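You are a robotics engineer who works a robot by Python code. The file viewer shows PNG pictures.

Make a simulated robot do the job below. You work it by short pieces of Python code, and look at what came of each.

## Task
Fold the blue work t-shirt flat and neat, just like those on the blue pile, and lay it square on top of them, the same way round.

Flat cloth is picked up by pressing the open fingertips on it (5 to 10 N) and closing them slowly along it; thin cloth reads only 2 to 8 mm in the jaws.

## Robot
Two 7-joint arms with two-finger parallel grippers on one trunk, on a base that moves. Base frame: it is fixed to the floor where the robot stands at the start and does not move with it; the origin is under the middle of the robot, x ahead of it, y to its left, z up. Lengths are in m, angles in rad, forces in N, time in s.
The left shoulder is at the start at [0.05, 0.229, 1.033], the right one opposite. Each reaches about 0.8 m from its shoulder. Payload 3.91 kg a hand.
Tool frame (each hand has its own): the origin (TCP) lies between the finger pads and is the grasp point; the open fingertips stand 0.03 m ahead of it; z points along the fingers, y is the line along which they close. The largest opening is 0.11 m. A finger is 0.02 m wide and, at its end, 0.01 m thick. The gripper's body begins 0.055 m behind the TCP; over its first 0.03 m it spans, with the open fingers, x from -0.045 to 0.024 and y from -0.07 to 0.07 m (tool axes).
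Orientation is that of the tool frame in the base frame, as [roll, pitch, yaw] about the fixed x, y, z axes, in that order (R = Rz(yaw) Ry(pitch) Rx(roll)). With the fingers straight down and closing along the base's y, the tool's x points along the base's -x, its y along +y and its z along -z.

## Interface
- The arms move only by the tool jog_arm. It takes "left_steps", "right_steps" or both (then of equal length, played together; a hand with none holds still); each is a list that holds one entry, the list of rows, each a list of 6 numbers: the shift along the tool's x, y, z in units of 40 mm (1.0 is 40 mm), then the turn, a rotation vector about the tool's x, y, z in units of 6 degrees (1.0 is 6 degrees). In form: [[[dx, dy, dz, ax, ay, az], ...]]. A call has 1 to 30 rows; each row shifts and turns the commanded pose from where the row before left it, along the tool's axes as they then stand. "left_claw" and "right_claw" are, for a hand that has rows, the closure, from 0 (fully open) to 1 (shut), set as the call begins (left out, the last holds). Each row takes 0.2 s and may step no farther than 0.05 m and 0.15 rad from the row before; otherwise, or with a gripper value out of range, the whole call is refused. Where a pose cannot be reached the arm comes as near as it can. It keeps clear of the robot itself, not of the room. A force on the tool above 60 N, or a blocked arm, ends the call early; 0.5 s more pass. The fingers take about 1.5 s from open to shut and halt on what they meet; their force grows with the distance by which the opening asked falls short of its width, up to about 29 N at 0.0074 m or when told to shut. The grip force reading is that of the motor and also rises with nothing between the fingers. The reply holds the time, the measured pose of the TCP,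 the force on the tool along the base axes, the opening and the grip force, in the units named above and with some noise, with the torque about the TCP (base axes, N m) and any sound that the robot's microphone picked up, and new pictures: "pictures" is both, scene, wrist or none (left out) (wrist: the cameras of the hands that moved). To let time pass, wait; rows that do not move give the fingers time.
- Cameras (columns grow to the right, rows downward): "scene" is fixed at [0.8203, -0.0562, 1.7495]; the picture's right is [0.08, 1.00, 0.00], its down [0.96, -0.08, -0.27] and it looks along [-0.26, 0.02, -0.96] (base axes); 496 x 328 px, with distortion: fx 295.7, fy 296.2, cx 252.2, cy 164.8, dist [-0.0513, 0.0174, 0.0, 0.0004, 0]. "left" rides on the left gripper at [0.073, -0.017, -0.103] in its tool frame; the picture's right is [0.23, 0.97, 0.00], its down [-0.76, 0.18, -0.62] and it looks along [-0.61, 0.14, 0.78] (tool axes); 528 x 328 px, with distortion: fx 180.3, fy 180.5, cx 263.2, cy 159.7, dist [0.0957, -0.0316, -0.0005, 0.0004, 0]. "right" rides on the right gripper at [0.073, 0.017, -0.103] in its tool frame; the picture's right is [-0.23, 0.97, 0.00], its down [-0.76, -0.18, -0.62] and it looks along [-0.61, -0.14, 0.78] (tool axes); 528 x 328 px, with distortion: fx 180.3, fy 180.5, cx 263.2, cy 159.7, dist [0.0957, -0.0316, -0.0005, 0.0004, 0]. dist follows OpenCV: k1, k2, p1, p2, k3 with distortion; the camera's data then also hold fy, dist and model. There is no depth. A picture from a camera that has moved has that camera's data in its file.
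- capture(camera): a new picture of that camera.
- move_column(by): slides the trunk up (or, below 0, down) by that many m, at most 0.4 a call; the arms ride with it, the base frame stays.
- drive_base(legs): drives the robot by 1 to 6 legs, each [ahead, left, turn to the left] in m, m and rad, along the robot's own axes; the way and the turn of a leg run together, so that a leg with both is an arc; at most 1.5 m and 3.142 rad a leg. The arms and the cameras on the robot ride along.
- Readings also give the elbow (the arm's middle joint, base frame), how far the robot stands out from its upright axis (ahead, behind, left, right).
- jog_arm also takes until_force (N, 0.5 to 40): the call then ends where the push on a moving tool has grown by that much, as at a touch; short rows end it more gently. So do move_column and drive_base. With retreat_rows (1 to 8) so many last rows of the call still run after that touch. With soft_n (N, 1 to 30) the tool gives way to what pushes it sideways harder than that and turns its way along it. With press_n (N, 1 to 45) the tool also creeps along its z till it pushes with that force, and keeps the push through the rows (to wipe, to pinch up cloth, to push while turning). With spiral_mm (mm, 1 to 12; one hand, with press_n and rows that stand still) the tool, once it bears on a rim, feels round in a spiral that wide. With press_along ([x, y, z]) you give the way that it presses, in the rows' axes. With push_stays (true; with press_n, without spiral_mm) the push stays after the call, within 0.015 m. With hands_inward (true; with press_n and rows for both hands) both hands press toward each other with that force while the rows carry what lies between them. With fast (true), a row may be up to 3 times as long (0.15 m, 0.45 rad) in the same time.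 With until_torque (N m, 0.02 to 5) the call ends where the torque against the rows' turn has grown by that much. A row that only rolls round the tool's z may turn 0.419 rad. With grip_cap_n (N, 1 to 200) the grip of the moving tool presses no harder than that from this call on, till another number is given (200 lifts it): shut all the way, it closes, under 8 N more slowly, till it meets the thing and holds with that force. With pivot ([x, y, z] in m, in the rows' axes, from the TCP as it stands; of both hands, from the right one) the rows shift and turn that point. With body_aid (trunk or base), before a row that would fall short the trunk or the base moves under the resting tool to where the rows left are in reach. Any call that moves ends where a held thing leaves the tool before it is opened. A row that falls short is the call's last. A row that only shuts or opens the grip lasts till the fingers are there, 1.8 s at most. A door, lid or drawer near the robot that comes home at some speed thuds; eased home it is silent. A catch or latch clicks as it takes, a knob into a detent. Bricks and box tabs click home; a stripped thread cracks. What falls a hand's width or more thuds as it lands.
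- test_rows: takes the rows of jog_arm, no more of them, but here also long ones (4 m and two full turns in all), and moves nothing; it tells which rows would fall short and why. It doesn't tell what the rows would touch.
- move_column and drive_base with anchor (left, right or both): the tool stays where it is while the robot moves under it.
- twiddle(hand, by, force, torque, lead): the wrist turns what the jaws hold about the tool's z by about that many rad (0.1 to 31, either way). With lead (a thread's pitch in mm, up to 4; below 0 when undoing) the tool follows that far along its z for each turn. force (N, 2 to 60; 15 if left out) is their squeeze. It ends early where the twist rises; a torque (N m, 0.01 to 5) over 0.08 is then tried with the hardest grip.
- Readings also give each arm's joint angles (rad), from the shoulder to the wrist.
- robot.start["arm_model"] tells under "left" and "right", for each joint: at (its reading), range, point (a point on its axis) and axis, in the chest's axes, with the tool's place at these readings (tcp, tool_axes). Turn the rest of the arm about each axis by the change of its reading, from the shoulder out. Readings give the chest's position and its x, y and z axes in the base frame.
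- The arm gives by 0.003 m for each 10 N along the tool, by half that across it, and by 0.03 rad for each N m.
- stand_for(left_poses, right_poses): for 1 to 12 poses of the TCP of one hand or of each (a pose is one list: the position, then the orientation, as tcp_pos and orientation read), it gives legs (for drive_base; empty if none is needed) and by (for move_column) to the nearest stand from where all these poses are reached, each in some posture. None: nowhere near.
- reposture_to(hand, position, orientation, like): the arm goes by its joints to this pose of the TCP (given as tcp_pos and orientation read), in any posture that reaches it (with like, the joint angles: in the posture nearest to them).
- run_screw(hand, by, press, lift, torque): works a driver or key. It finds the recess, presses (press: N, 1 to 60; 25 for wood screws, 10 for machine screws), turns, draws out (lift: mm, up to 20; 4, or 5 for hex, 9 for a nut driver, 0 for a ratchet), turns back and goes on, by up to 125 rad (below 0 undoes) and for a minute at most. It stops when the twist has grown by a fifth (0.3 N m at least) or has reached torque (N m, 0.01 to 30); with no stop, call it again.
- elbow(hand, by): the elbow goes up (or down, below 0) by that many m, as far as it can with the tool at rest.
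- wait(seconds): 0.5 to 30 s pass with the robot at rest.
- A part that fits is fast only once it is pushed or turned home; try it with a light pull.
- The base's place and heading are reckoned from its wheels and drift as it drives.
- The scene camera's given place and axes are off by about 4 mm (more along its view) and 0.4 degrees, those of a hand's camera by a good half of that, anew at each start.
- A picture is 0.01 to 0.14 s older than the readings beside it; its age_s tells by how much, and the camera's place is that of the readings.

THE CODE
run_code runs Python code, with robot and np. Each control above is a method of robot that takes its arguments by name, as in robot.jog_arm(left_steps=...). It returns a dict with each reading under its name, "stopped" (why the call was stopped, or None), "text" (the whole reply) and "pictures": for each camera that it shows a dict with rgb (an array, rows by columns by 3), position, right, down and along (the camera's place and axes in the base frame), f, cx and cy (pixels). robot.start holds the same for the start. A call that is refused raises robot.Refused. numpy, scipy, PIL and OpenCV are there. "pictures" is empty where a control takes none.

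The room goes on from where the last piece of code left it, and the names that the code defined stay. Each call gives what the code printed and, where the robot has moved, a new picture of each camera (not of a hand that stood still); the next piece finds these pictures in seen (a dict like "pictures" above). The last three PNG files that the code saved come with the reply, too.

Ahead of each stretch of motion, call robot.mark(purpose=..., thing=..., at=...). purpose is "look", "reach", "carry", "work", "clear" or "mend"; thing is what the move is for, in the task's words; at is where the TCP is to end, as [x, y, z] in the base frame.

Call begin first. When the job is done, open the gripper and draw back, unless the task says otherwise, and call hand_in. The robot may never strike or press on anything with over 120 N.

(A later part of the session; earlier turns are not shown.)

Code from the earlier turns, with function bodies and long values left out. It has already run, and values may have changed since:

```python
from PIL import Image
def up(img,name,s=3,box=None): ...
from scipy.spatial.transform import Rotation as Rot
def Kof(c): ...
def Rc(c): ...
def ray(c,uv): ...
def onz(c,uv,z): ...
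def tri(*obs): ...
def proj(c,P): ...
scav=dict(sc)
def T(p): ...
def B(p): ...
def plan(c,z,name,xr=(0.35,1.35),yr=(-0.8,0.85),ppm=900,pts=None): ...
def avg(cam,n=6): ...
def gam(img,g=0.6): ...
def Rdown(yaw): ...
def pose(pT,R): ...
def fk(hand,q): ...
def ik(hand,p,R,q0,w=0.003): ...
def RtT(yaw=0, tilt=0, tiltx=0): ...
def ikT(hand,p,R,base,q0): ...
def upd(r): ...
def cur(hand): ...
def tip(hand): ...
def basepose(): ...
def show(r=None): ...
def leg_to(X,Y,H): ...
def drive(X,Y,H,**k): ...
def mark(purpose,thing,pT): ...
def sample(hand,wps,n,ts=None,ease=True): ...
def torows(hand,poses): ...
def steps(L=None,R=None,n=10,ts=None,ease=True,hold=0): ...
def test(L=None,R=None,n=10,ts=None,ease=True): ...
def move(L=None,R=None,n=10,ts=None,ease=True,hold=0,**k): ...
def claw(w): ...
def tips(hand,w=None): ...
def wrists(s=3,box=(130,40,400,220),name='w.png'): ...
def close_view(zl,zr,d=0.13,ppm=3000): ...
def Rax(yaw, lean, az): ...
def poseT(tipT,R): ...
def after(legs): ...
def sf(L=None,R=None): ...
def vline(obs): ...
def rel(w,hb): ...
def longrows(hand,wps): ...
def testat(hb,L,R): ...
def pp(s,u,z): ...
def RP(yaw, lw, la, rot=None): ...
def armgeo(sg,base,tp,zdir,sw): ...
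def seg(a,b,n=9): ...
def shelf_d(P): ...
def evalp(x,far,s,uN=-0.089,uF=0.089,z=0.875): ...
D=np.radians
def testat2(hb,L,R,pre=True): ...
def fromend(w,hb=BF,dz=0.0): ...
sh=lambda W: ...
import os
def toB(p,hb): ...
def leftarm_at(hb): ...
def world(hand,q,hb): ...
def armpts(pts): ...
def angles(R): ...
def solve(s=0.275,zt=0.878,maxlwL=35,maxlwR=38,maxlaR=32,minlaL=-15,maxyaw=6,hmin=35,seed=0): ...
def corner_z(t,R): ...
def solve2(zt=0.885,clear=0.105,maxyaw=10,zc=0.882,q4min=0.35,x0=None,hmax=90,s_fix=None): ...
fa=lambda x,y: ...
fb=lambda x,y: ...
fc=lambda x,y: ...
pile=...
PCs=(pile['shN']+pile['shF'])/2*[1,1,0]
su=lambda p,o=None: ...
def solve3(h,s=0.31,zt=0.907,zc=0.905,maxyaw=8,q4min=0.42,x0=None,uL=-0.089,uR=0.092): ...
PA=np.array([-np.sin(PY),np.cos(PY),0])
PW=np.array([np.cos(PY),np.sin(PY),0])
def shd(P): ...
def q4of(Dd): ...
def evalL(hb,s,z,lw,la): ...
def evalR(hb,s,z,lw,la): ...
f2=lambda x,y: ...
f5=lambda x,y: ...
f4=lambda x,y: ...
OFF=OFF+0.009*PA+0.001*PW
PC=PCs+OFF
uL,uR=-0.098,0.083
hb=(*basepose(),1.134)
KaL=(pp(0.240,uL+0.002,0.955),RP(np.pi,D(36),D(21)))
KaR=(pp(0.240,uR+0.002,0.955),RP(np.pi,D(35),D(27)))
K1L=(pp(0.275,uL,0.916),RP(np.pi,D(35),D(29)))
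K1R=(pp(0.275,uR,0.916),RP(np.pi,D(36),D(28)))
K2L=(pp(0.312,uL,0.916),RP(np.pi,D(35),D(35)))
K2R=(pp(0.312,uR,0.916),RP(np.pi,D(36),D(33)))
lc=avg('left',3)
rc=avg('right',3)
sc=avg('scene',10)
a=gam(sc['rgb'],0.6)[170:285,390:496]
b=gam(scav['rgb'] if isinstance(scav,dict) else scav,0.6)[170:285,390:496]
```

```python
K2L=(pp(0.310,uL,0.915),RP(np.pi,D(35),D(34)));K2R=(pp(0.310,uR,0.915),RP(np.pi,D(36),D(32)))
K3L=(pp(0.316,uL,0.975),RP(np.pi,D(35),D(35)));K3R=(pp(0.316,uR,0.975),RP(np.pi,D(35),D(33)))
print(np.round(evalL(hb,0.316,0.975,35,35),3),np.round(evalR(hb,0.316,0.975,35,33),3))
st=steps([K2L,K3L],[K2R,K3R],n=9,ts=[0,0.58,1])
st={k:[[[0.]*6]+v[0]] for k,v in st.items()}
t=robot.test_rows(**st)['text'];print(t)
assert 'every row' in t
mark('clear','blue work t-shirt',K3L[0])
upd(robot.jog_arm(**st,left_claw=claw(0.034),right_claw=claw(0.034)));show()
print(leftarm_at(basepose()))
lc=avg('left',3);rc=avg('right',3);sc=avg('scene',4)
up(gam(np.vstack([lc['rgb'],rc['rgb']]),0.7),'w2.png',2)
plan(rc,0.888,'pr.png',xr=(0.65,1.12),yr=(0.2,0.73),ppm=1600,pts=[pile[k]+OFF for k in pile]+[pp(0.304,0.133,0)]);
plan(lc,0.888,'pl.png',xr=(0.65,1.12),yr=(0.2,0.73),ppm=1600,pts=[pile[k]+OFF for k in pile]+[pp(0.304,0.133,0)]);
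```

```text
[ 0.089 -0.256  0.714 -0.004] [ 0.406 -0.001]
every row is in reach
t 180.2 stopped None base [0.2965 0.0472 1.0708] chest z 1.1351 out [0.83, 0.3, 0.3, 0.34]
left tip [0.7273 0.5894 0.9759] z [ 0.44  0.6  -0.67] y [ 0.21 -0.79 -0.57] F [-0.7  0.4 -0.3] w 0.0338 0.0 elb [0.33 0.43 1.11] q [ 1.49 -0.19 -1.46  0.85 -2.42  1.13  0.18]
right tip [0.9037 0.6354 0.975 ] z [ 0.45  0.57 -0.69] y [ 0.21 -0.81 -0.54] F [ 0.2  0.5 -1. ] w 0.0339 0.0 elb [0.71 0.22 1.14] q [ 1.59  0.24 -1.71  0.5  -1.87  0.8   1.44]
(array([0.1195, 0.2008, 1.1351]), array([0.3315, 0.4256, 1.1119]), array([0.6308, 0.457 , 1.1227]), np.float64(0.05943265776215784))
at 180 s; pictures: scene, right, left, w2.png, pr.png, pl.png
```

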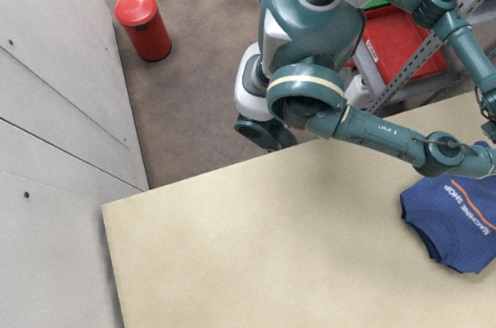

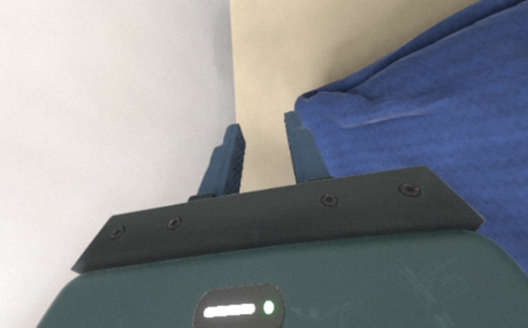

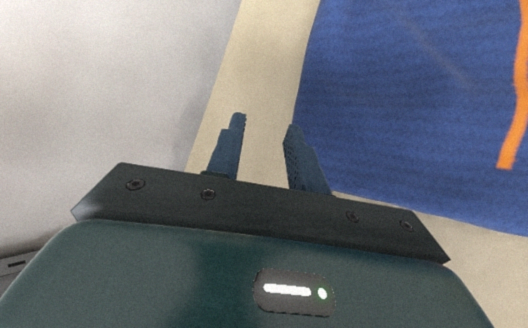

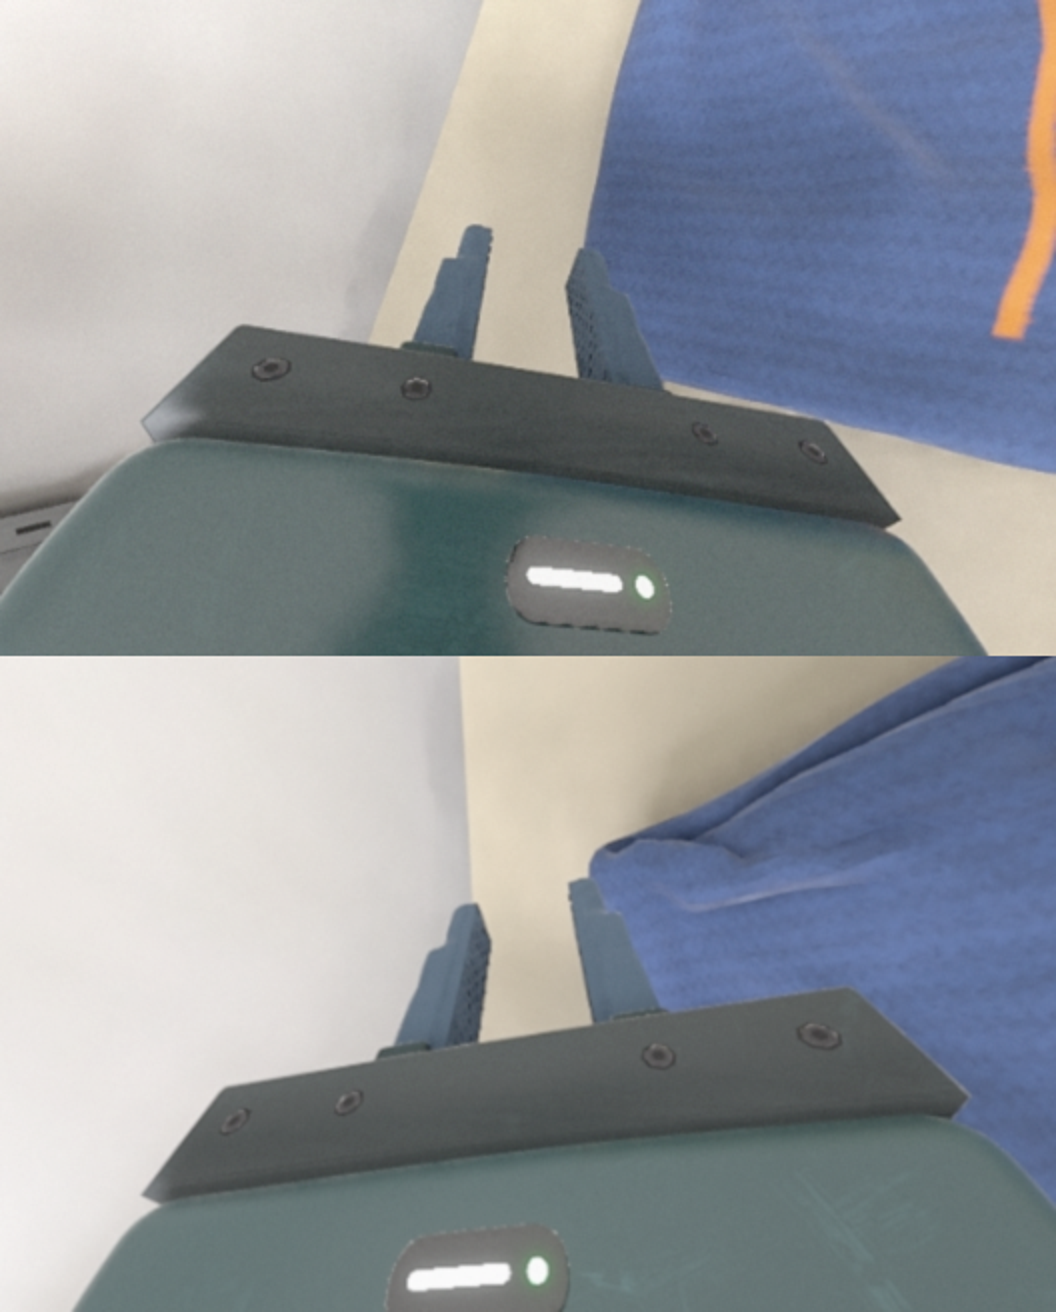

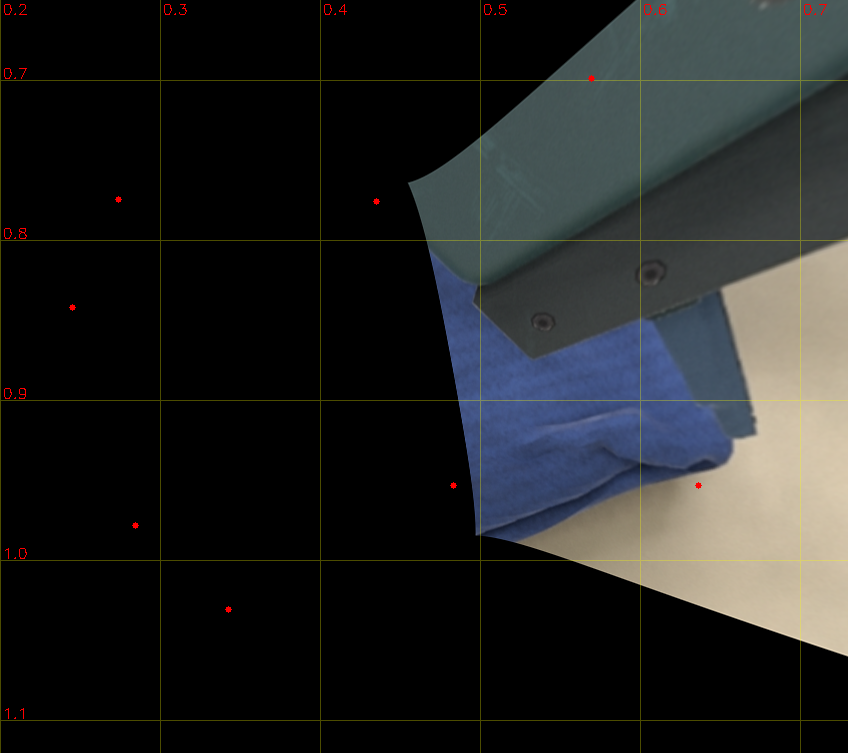

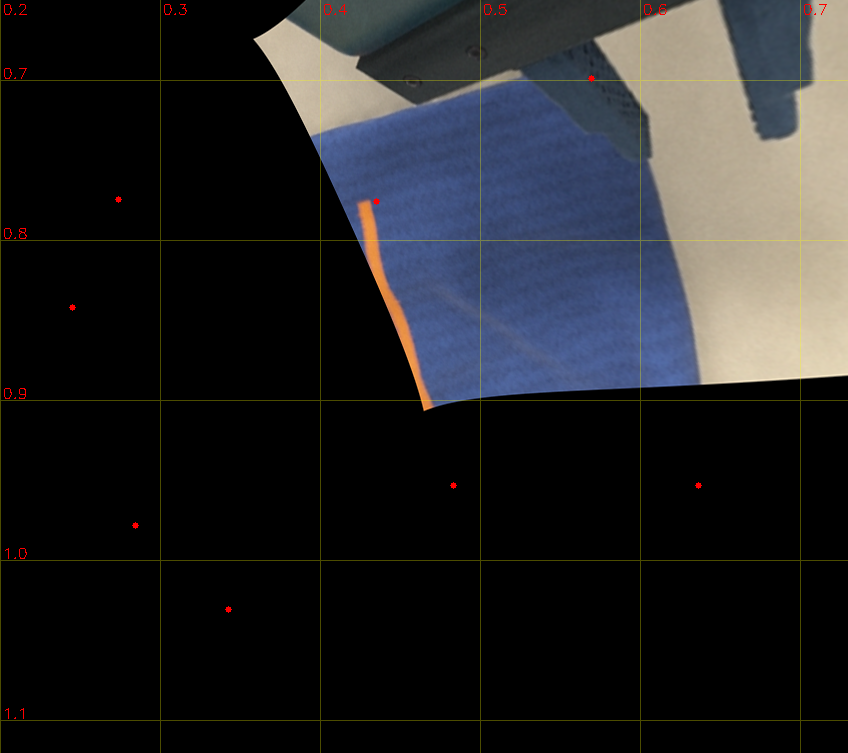

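```python
b=basepose();hbx=(0.298,-0.16,D(55))
print(su(toB(tip('left'),hbx),PC),su(toB(tip('right'),hbx),PC))
mark('clear','blue work t-shirt',toB(cur('left')[0],hbx))
r=drive(*hbx);show();print([l for l in r['text'].split('\n') if not l.startswith(('left_','right_','chest'))])
lc=avg('left',5);rc=avg('right',5);sc=avg('scene',6)
up(gam(np.vstack([lc['rgb'],rc['rgb']]),0.7),'w2.png',2)
plan(rc,0.888,'pr.png',xr=(0.65,1.12),yr=(0.15,0.73),ppm=1600,pts=[pile[k]+OFF for k in pile]+[pp(0.304,0.133,0)]);
plan(lc,0.888,'pl.png',xr=(0.65,1.12),yr=(0.15,0.73),ppm=1600,pts=[pile[k]+OFF for k in pile]+[pp(0.304,0.133,0)]);
```

```text
[ 0.052 -0.107] [0.031 0.074]
t 182.4 stopped None base [ 0.2951 -0.1593  0.9488] chest z 1.135 out [0.83, 0.3, 0.3, 0.34]
left tip [0.7905 0.3278 0.9751] z [ 0.51  0.55 -0.67] y [ 0.12 -0.81 -0.57] F [-0.6  0.4 -0.3] w 0.0338 0.0 elb [0.38 0.21 1.11] q [ 1.49 -0.19 -1.46  0.85 -2.42  1.13  0.18]
right tip [0.971  0.3535 0.9749] z [ 0.51  0.52 -0.69] y [ 0.11 -0.83 -0.54] F [ 0.1  0.2 -1.4] w 0.0339 0.0 elb [ 0.74 -0.03  1.14] q [ 1.59  0.24 -1.71  0.5  -1.87  0.8   1.45]
['clock: 182.4', 'trunk travel left (down, up): [-0.355, 0.148]', 'robot x, y, heading: [0.3232, -0.0894, 1.174]', 'stands out: [0.83, 0.3, 0.3, 0.34]']
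at 182 s; pictures: scene, right, left, w2.png, pr.png, pl.png
```

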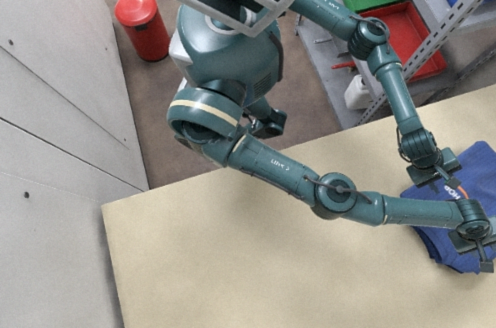

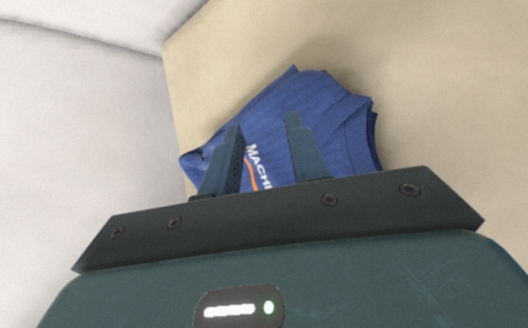

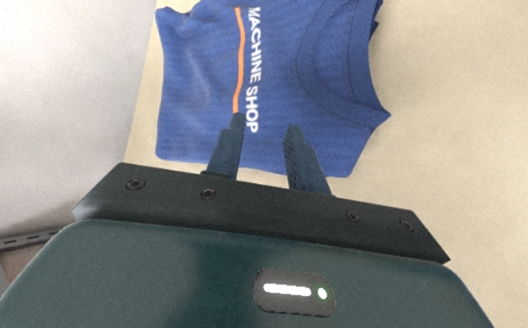

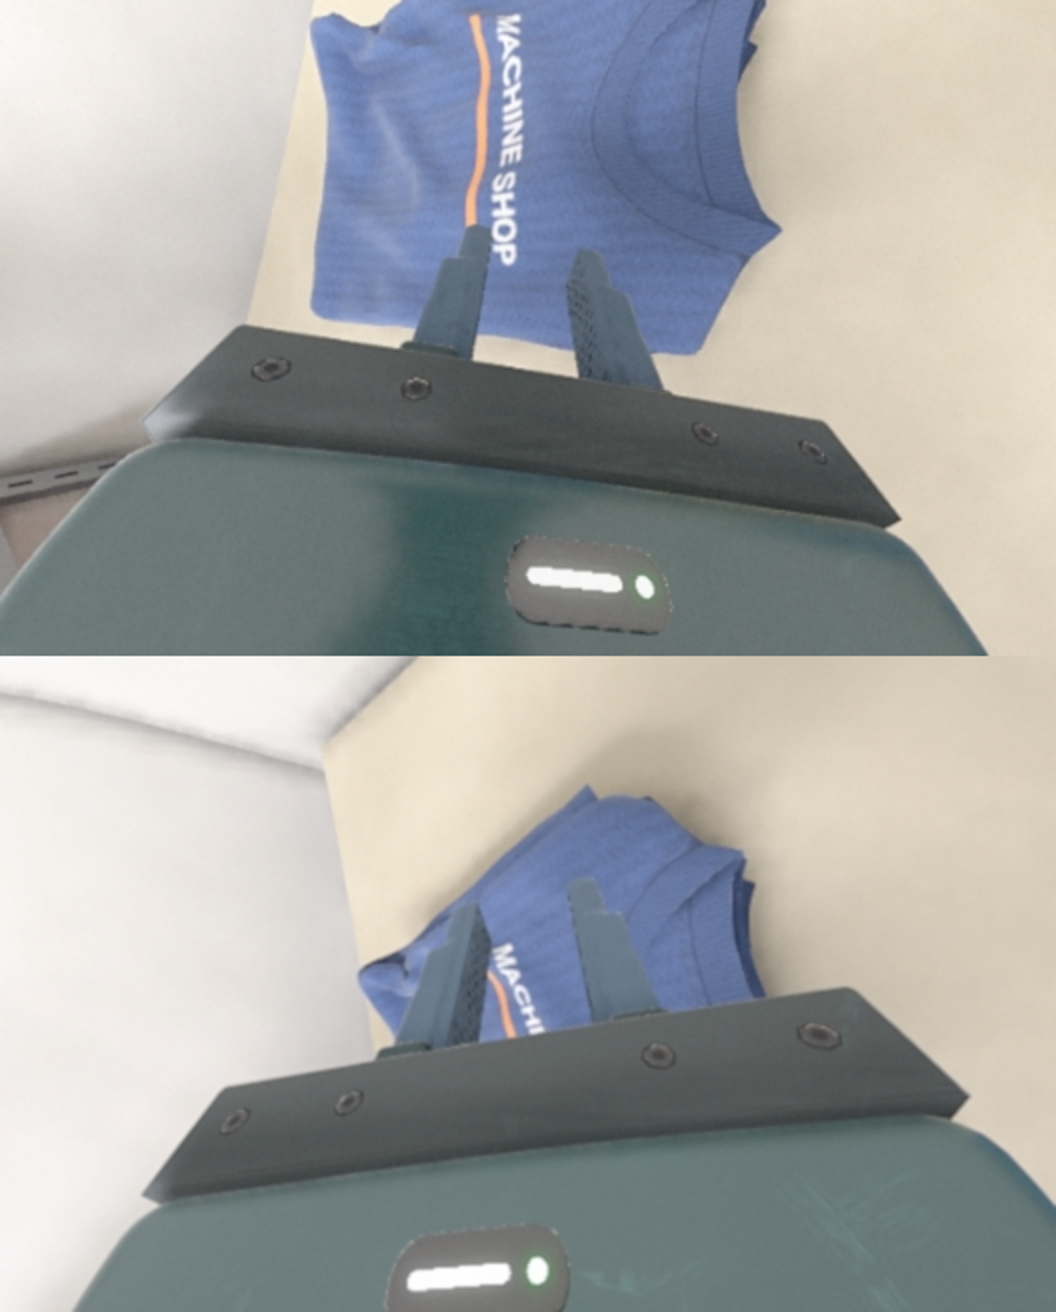

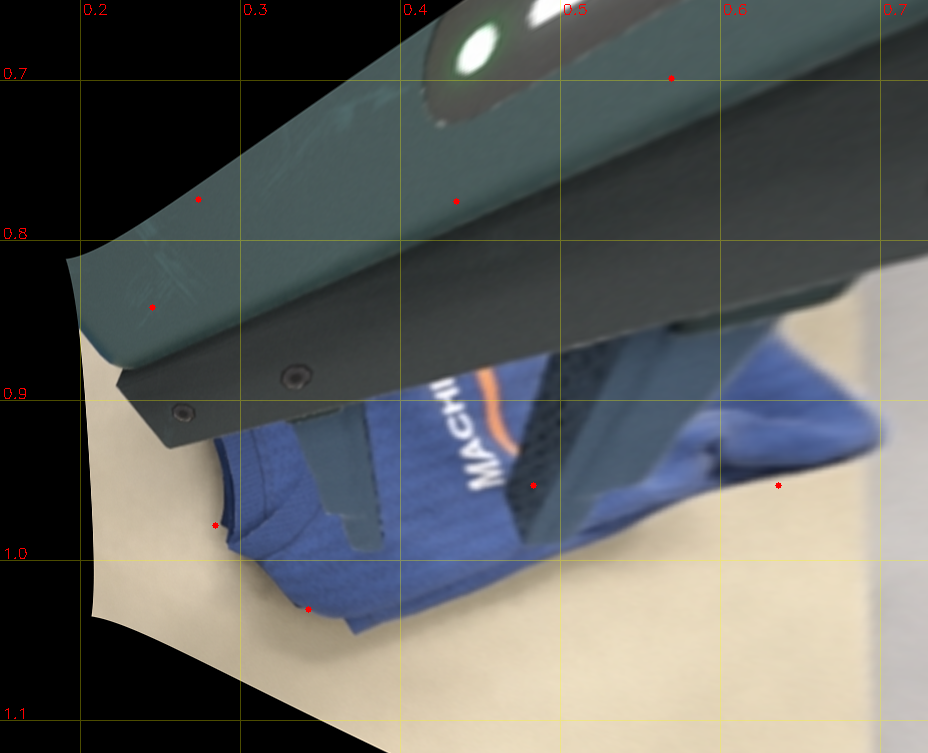

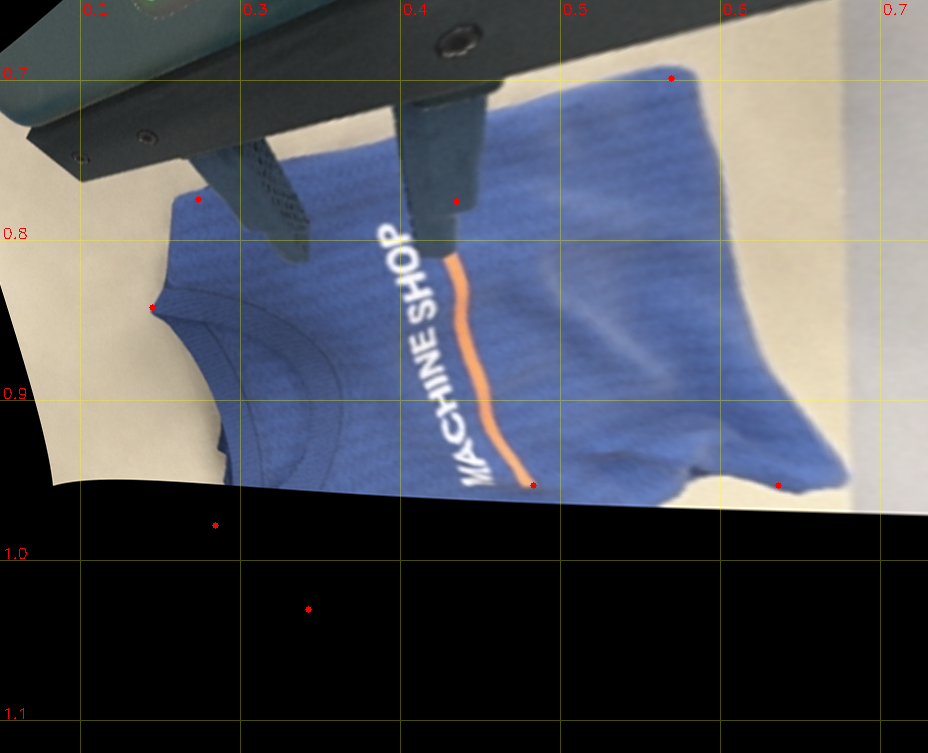

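```python
import glob
fs=sorted(glob.glob('*'),key=os.path.getmtime);print(fs[-30:])
up(gam(lc['rgb'],0.65),'a.png',8,(145,0,265,110))
up(gam(rc['rgb'],0.65),'b.png',8,(165,55,330,205))
p,e=tri((lc,f2(313,20)),(rc,f2(360,970-656)));print('corner',su(T(p),PC),p[2],e)
p,e=tri((lc,f2(378,28)),(rc,f2(404,968-656)));print('pleat',su(T(p),PC),p[2],e)
p,e=tri((lc,f2(500,17)),(rc,f2(495,950-656)));print('M',su(T(p),PC),p[2],e)
p,e=tri((lc,f2(767,0)),(rc,f2(742,851-656)));print('neckF',su(T(p),PC),p[2],e)
```

```text
['now.json', 'printed.txt', 'scene.png', 'pile.png', 'left.png', 'right.png', 'planpile.png', 's0.png', 'plan.png', 'w0.png', 's.png', 'p.png', 'w.png', 'a.png', 'b.png', 'wl1.png', 'wr1.png', 's2.png', 'ps.png', 'c.png', 'w2.png', 'pr.png', 'pl.png', 'pics']
corner [0.31  0.117] 0.9107157767965881 [0.0023, 0.0023]
pleat [0.243 0.101] 0.9012756322122959 [0.0033, 0.0033]
M [0.131 0.085] 0.890096021487665 [0.002, 0.002]
neckF [-0.031  0.093] 0.8264262360590287 [0.0021, 0.0021]
at 182 s; pictures: a.png, b.png
```

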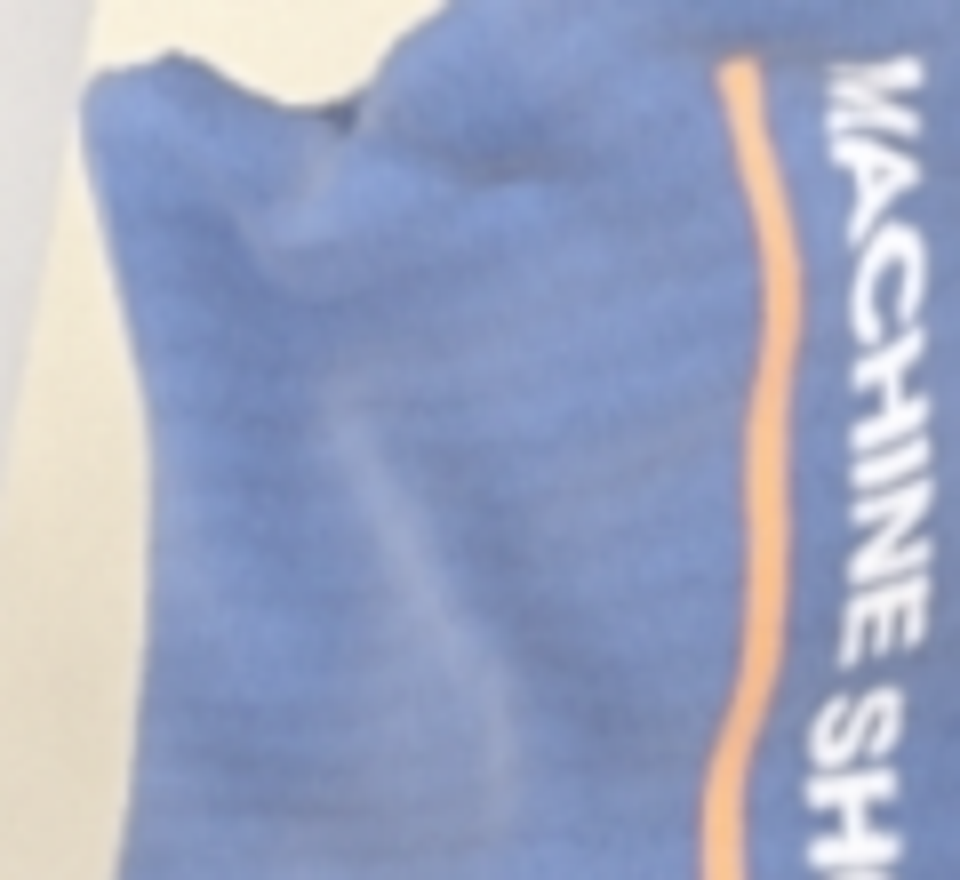

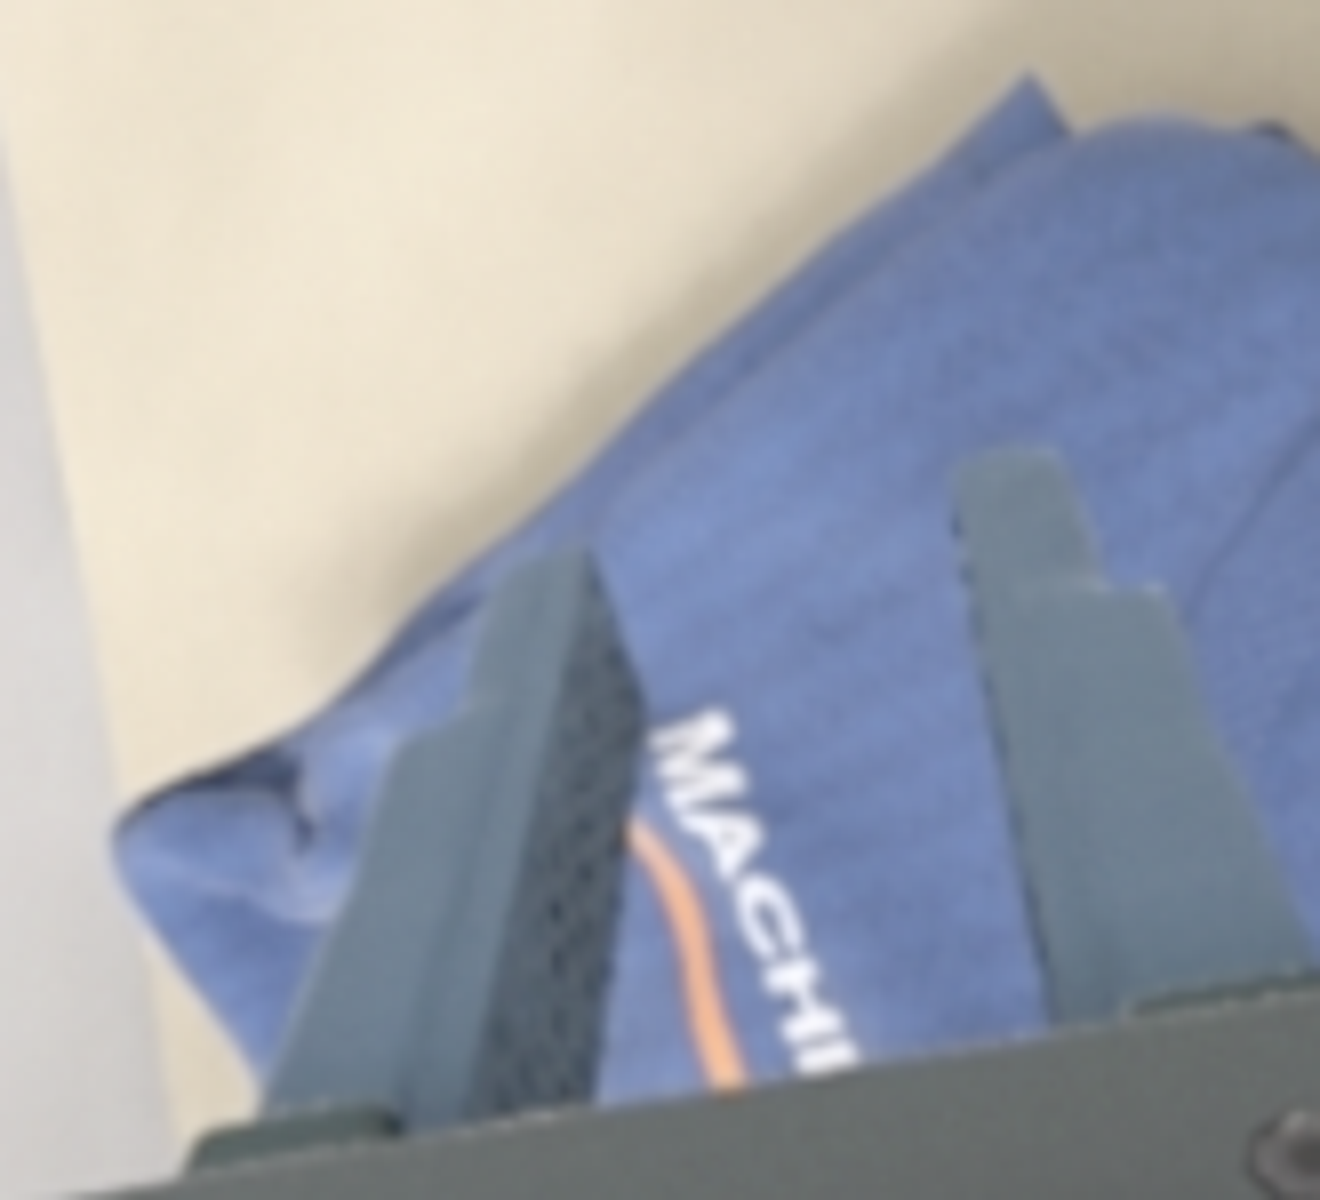

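```python
fs=sorted(glob.glob('pics/*'),key=os.path.getmtime);print(len(fs),fs[-24:])
```

```text
1342 ['pics/291_right.json', 'pics/046_right.json', 'pics/373_scene.json', 'pics/363_right.json', 'pics/000_right.json', 'pics/203_left.png', 'pics/691_scene.json', 'pics/382_right.json', 'pics/584_scene.json', 'pics/428_right.json', 'pics/313_right.png', 'pics/161_left.json', 'pics/530_right.png', 'pics/631_left.png', 'pics/077_left.json', 'pics/082_scene.json', 'pics/534_right.json', 'pics/120_left.json', 'pics/092_scene.json', 'pics/636_right.png', 'pics/604_right.png', 'pics/085_scene.json', 'pics/344_right.json', 'pics/671_scene.png']
at 182 s; pictures: none, as the robot has not moved
```

```python
import json
fs=sorted(glob.glob('pics/*_right.json'))[-14:]
for f in fs:
    j=json.load(open(f));print(f,np.round(T(j['position']),3))
def loadpic(f):
    j=json.load(open(f));j={k:(np.array(v) if isinstance(v,list) else v) for k,v in j.items()};j['rgb']=np.array(Image.open(f[:-5]+'.png').convert('RGB'));return j
cand=[f for f in fs if T(json.load(open(f))['position'])[1]>0.5 and T(json.load(open(f))['position'])[2]>1.05]
print(cand)
ims=[loadpic(f) for f in cand[-3:]];rr=ims[-1];rr['rgb']=np.mean([i['rgb'] for i in ims],0).astype(np.uint8)
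up(gam(rr['rgb'],0.6),'a.png',6,(270,10,500,180))
```

```text
pics/662_right.json [0.916 0.508 1.04 ]
pics/663_right.json [0.916 0.508 1.04 ]
pics/664_right.json [0.916 0.508 1.04 ]
pics/669_right.json [0.916 0.508 1.04 ]
pics/685_right.json [0.911 0.538 1.092]
pics/686_right.json [0.911 0.538 1.092]
pics/687_right.json [0.911 0.538 1.092]
pics/692_right.json [0.911 0.538 1.092]
pics/699_right.json [0.967 0.256 1.092]
pics/700_right.json [0.967 0.256 1.092]
pics/701_right.json [0.967 0.256 1.092]
pics/702_right.json [0.967 0.256 1.092]
pics/703_right.json [0.967 0.256 1.092]
pics/710_right.json [0.967 0.256 1.092]
['pics/685_right.json', 'pics/686_right.json', 'pics/687_right.json', 'pics/692_right.json']
at 182 s; pictures: a.png
```

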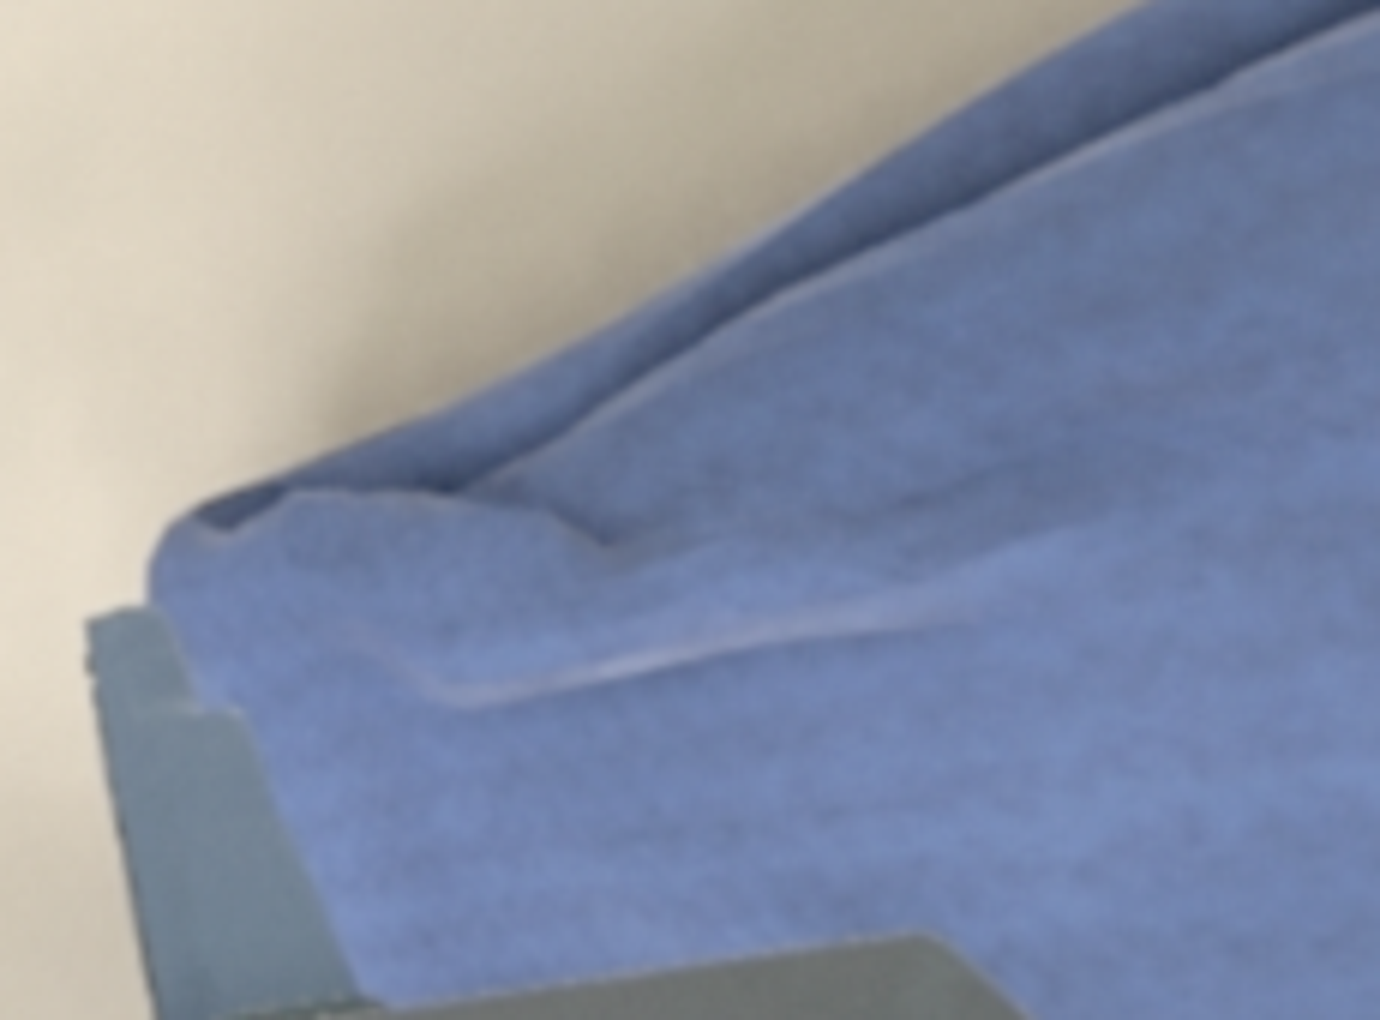

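```python
f6=lambda x,y:(270+x/6-0.5,10+y/6-0.5);f8=lambda x,y:(165+x/8-0.5,55+y/8-0.5)
for k,o in dict(corner=((rr,f6(152,570)),(rc,f8(113,850))),kink=((rr,f6(605,545)),(rc,f8(303,845))),edge=((rr,f6(450,488)),(rc,f8(295,765))),ridge=((rr,f6(470,705)),(rc,f8(310,918)))).items():
    p,e=tri(*o);print(k,su(T(p),PC),round(p[2],3),e)
BM=(0.2965,0.044,D(61.3))
Rm=Rot.from_euler('z',D(48)).as_matrix()@RtT(np.pi,D(44),0)
print(Rm[:,2],Rm[:,1],corner_z(np.zeros(3),Rm),np.degrees(np.linalg.norm(Rot.from_matrix(rel((np.zeros(3),Rm),BM)[1].T@cur('right')[1]).as_rotvec())))
for s,u,z in ((0.27,0.10,0.92),(0.27,0.10,0.885),(0.272,0.122,0.885),(0.272,0.122,0.97)):
    print(round(q4of(armgeo(-1,(*BM,1.135),pp(s,u,z),Rm[:,2],0)[3]),2))
print(robot.test_rows(right_steps=longrows('right',[rel((pp(*w),Rm),BM) for w in ((0.27,0.10,0.92),(0.27,0.10,0.885),(0.272,0.122,0.885),(0.272,0.122,0.97))]))['text'])
Sh,E,W,_=leftarm_at(BM);print(shd(np.vstack([np.linspace(Sh,E,20),np.linspace(E,W,20)])))
```

```text
corner [0.315 0.11 ] 0.915 [0.0002, 0.0002]
kink [0.251 0.093] 0.901 [0.0004, 0.0004]
edge [0.274 0.115] 0.882 [0.0029, 0.0029]
ridge [0.274 0.076] 0.89 [0.0015, 0.0015]
[ 0.4648  0.5162 -0.7193] [ 0.7431 -0.6691 -0.    ] 0.02988425635813048 45.62969206298485
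0.5
0.44
0.0
0.24
every row is in reach
0.09253962405145169
at 182 s; pictures: scene
```

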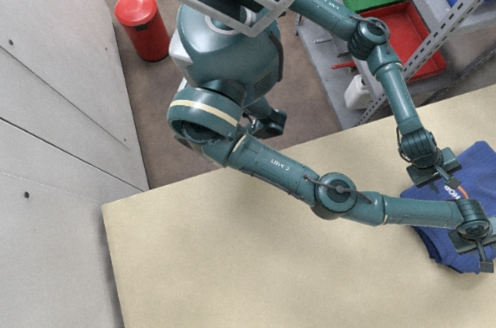

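```python
def Rm_(lean): return Rot.from_euler('z',D(54)).as_matrix()@RtT(np.pi,D(lean),0)
def ctip(s,u,z,R): return pp(s,u,z)+0.01*R[:,0]
for s,u,z,l in ((0.284,0.098,0.935,49),(0.284,0.098,0.883,50),(0.288,0.117,0.883,55),(0.288,0.117,0.96,52)):
    R=Rm_(l);print(round(q4of(armgeo(-1,(*BM,1.135),ctip(s,u,z,R),R[:,2],0)[3]),2),round(corner_z(ctip(s,u,z,R),R),3))
mark('mend','blue work t-shirt',pp(0.27,0.085,0.91))
r=drive(BM[0],BM[1],BM[2]-D(0.3));show()
lc=avg('left',3);rc2=avg('right',3)
up(gam(np.hstack([rc2['rgb'][10:180,270:500],rr['rgb'][10:180,270:500]]),0.6),'a.png',4)
print(su(tip('right'),PC),T(rc2['position']),T(rr['position']))
```

```text
0.52 0.964
0.46 0.911
0.34 0.903
0.4 0.985
t 184.3 stopped None base [0.2977 0.0397 1.0658] chest z 1.1349 out [0.83, 0.3, 0.3, 0.34]
left tip [0.733  0.5822 0.9752] z [ 0.44  0.6  -0.67] y [ 0.21 -0.79 -0.57] F [-0.9  0.  -0.2] w 0.0338 0.1 elb [0.34 0.42 1.11] q [ 1.49 -0.19 -1.46  0.85 -2.42  1.13  0.18]
right tip [0.9096 0.629  0.9748] z [ 0.45  0.57 -0.69] y [ 0.21 -0.81 -0.54] F [-0.1  0.5 -1.1] w 0.0339 0.0 elb [0.72 0.22 1.14] q [ 1.59  0.24 -1.71  0.5  -1.87  0.8   1.45]
[0.308 0.088] [0.9169 0.5314 1.0918] [0.9111 0.5383 1.0923]
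at 184 s; pictures: scene, right, left, a.png
```

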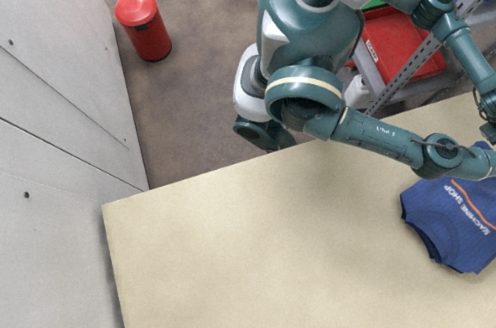

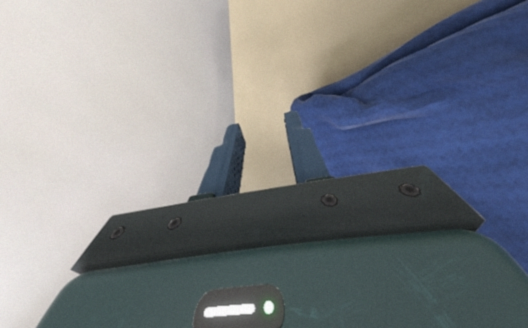

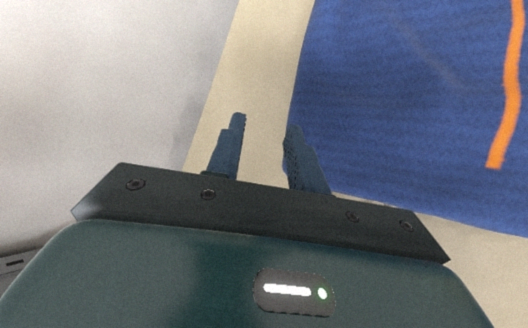

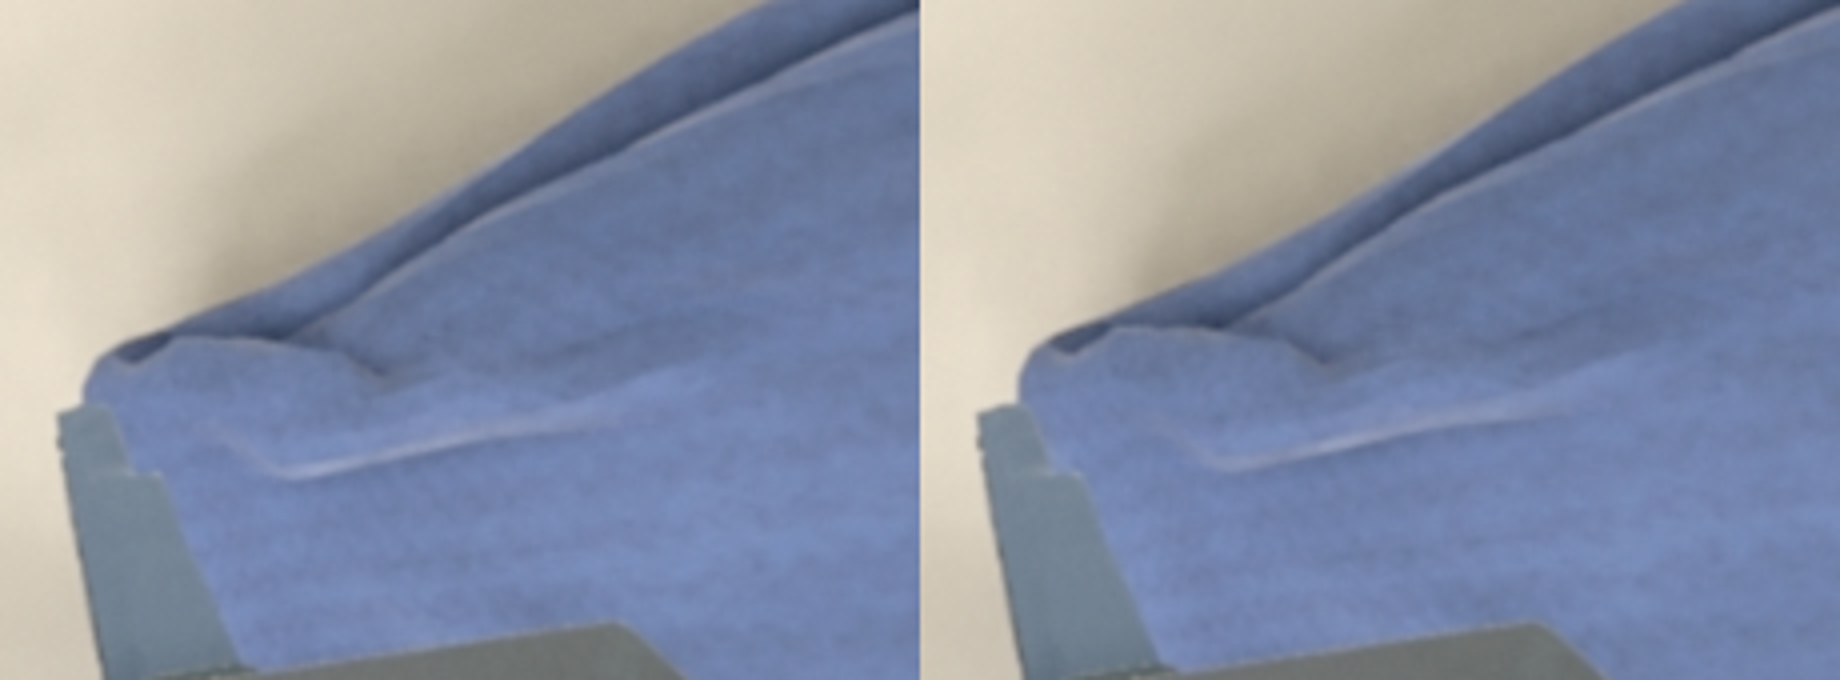

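```python
Ra,Rb_=Rm_(50),Rm_(51)
A=(ctip(0.283,0.097,0.922,Ra),Ra);Bp=(ctip(0.283,0.097,0.876,Rb_),Rb_);Rc=Rm_(56);C=(ctip(0.286,0.115,0.884,Rc),Rc)
t=test(None,[A,Bp,C],n=16)
assert 'every row' in t
move(None,[A],n=8,right_claw=0.99);show()
rc3=avg('right',2)
move(None,[Bp],n=10,ease=False,until_force=3.5);show()
print(su(tip('right')-0.01*cur('right')[1][:,0],PC),(tip('right')-0.01*cur('right')[1][:,0])[2])
rc4=avg('right',3)
up(gam(np.hstack([rc3['rgb'][10:200,150:400],rc4['rgb'][10:200,150:400]]),0.6),'a.png',4)
```

```text
every row is in reach
t 186.3 stopped None base [0.3033 0.0423 1.0638] chest z 1.1349 out [0.81, 0.3, 0.3, 0.39]
left tip [0.7328 0.5828 0.9754] z [ 0.44  0.6  -0.67] y [ 0.21 -0.79 -0.57] F [-0.7  0.5 -0.1] w 0.0338 0.0 elb [0.34 0.42 1.11] q [ 1.49 -0.19 -1.46  0.85 -2.42  1.13  0.18]
right tip [0.9286 0.6119 0.9299] z [ 0.45  0.62 -0.64] y [ 0.81 -0.58  0.  ] F [ 0.1  0.3 -0.7] w 0.0 22.1 elb [0.75 0.19 1.12] q [ 1.54  0.37 -1.83  0.68 -1.94  0.63  0.74]
t 188.7 stopped None base [0.3033 0.0423 1.0638] chest z 1.1349 out [0.81, 0.3, 0.3, 0.37]
left tip [0.7328 0.5828 0.9755] z [ 0.44  0.6  -0.67] y [ 0.21 -0.79 -0.57] F [-0.8  0.4 -0.1] w 0.0338 0.0 elb [0.34 0.42 1.11] q [ 1.49 -0.19 -1.46  0.85 -2.42  1.13  0.18]
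right tip [0.9263 0.6126 0.8841] z [ 0.46  0.62 -0.63] y [ 0.8  -0.59 -0.  ] F [0.3 0.1 0.7] w 0.0 22.5 elb [0.74 0.2  1.1 ] q [ 1.46  0.32 -1.84  0.6  -1.98  0.55  0.8 ]
[0.284 0.095] 0.8763622876934469
at 189 s; pictures: scene, right, a.png
```

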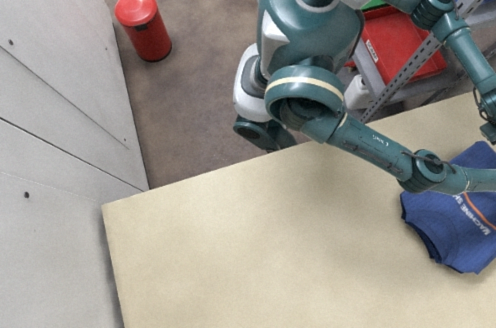

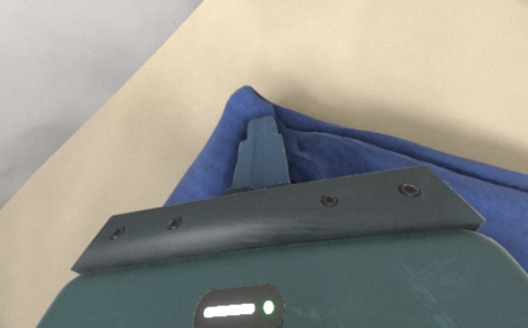

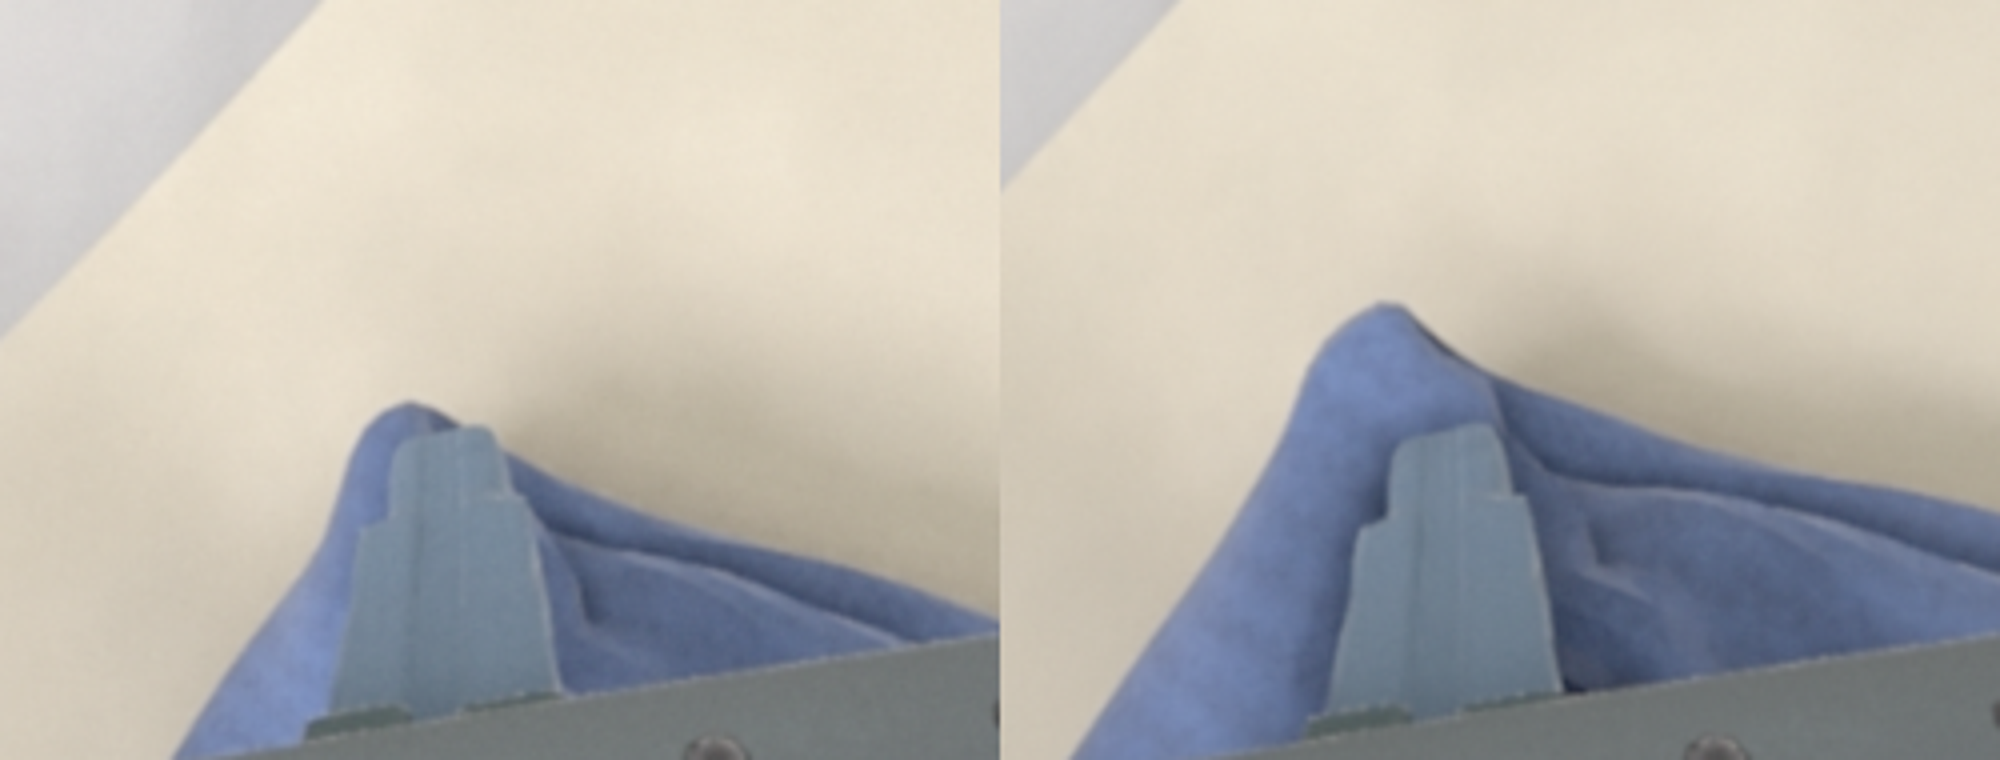

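```python
Rc=Rm_(54);Rd=Rm_(52)
C=(ctip(0.288,0.115,0.8755,Rc),Rc);Dd=(ctip(0.289,0.117,0.935,Rd),Rd)
s1=steps(None,[C],n=4)['right_steps'][0]
t=test(None,[C,Dd],n=10,ts=[0,0.55,1]);assert 'every row' in t
move(None,[C,Dd],n=9,ts=[0,0.55,1]);show()
rc5=avg('right',4)
up(gam(np.hstack([rc3['rgb'][10:200,150:400],rc5['rgb'][10:200,150:400]]),0.6),'a.png',4)
plan(rc5,0.888,'pr.png',xr=(0.8,1.12),yr=(0.35,0.73),ppm=2400,pts=[pile[k]+OFF for k in pile]+[pp(0.304,0.133,0)]);
plan(rc3,0.888,'pr0.png',xr=(0.8,1.12),yr=(0.35,0.73),ppm=2400,pts=[pile[k]+OFF for k in pile]+[pp(0.304,0.133,0)]);
```

```text
every row is in reach
t 190.9 stopped None base [0.3033 0.0423 1.0638] chest z 1.1349 out [0.82, 0.3, 0.3, 0.36]
left tip [0.7329 0.5827 0.9755] z [ 0.44  0.6  -0.67] y [ 0.21 -0.79 -0.57] F [-0.6  0.4 -0.2] w 0.0338 0.1 elb [0.34 0.42 1.11] q [ 1.49 -0.19 -1.46  0.85 -2.42  1.13  0.18]
right tip [0.9462 0.6222 0.9429] z [ 0.46  0.64 -0.61] y [ 0.81 -0.59  0.  ] F [ 0.3  0.  -0.3] w 0.0 22.3 elb [0.73 0.2  1.12] q [ 1.52  0.3  -1.76  0.49 -1.86  0.59  0.58]
Traceback (most recent call last):
  File "code89", line 8, in <module>
    plan(rc5,0.888,'pr.png',xr=(0.8,1.12),yr=(0.35,0.73),ppm=2400,pts=[pile[k]+OFF for k in pile]+[pp(0.304,0.133,0)]);
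    ~~~~^^^^^^^^^^^^^^^^^^^^^^^^^^^^^^^^^^^^^^^^^^^^^^^^^^^^^^^^^^^^^^^^^^^^^^^^^^^^^^^^^^^^^^^^^^^^^^^^^^^^^^^^^^^^^^
  File "code3", line 16, in plan
    uv=proj(c,P).astype(np.float32)
       ~~~~^^^^^
  File "code2", line 16, in proj
    P=np.asarray(P,float).reshape(-1,3); q=(P-c['position'])@Rc(c)
                                                             ~~^^^
TypeError: 'numpy.ndarray' object is not callable
at 191 s; pictures: scene, right, a.png
```

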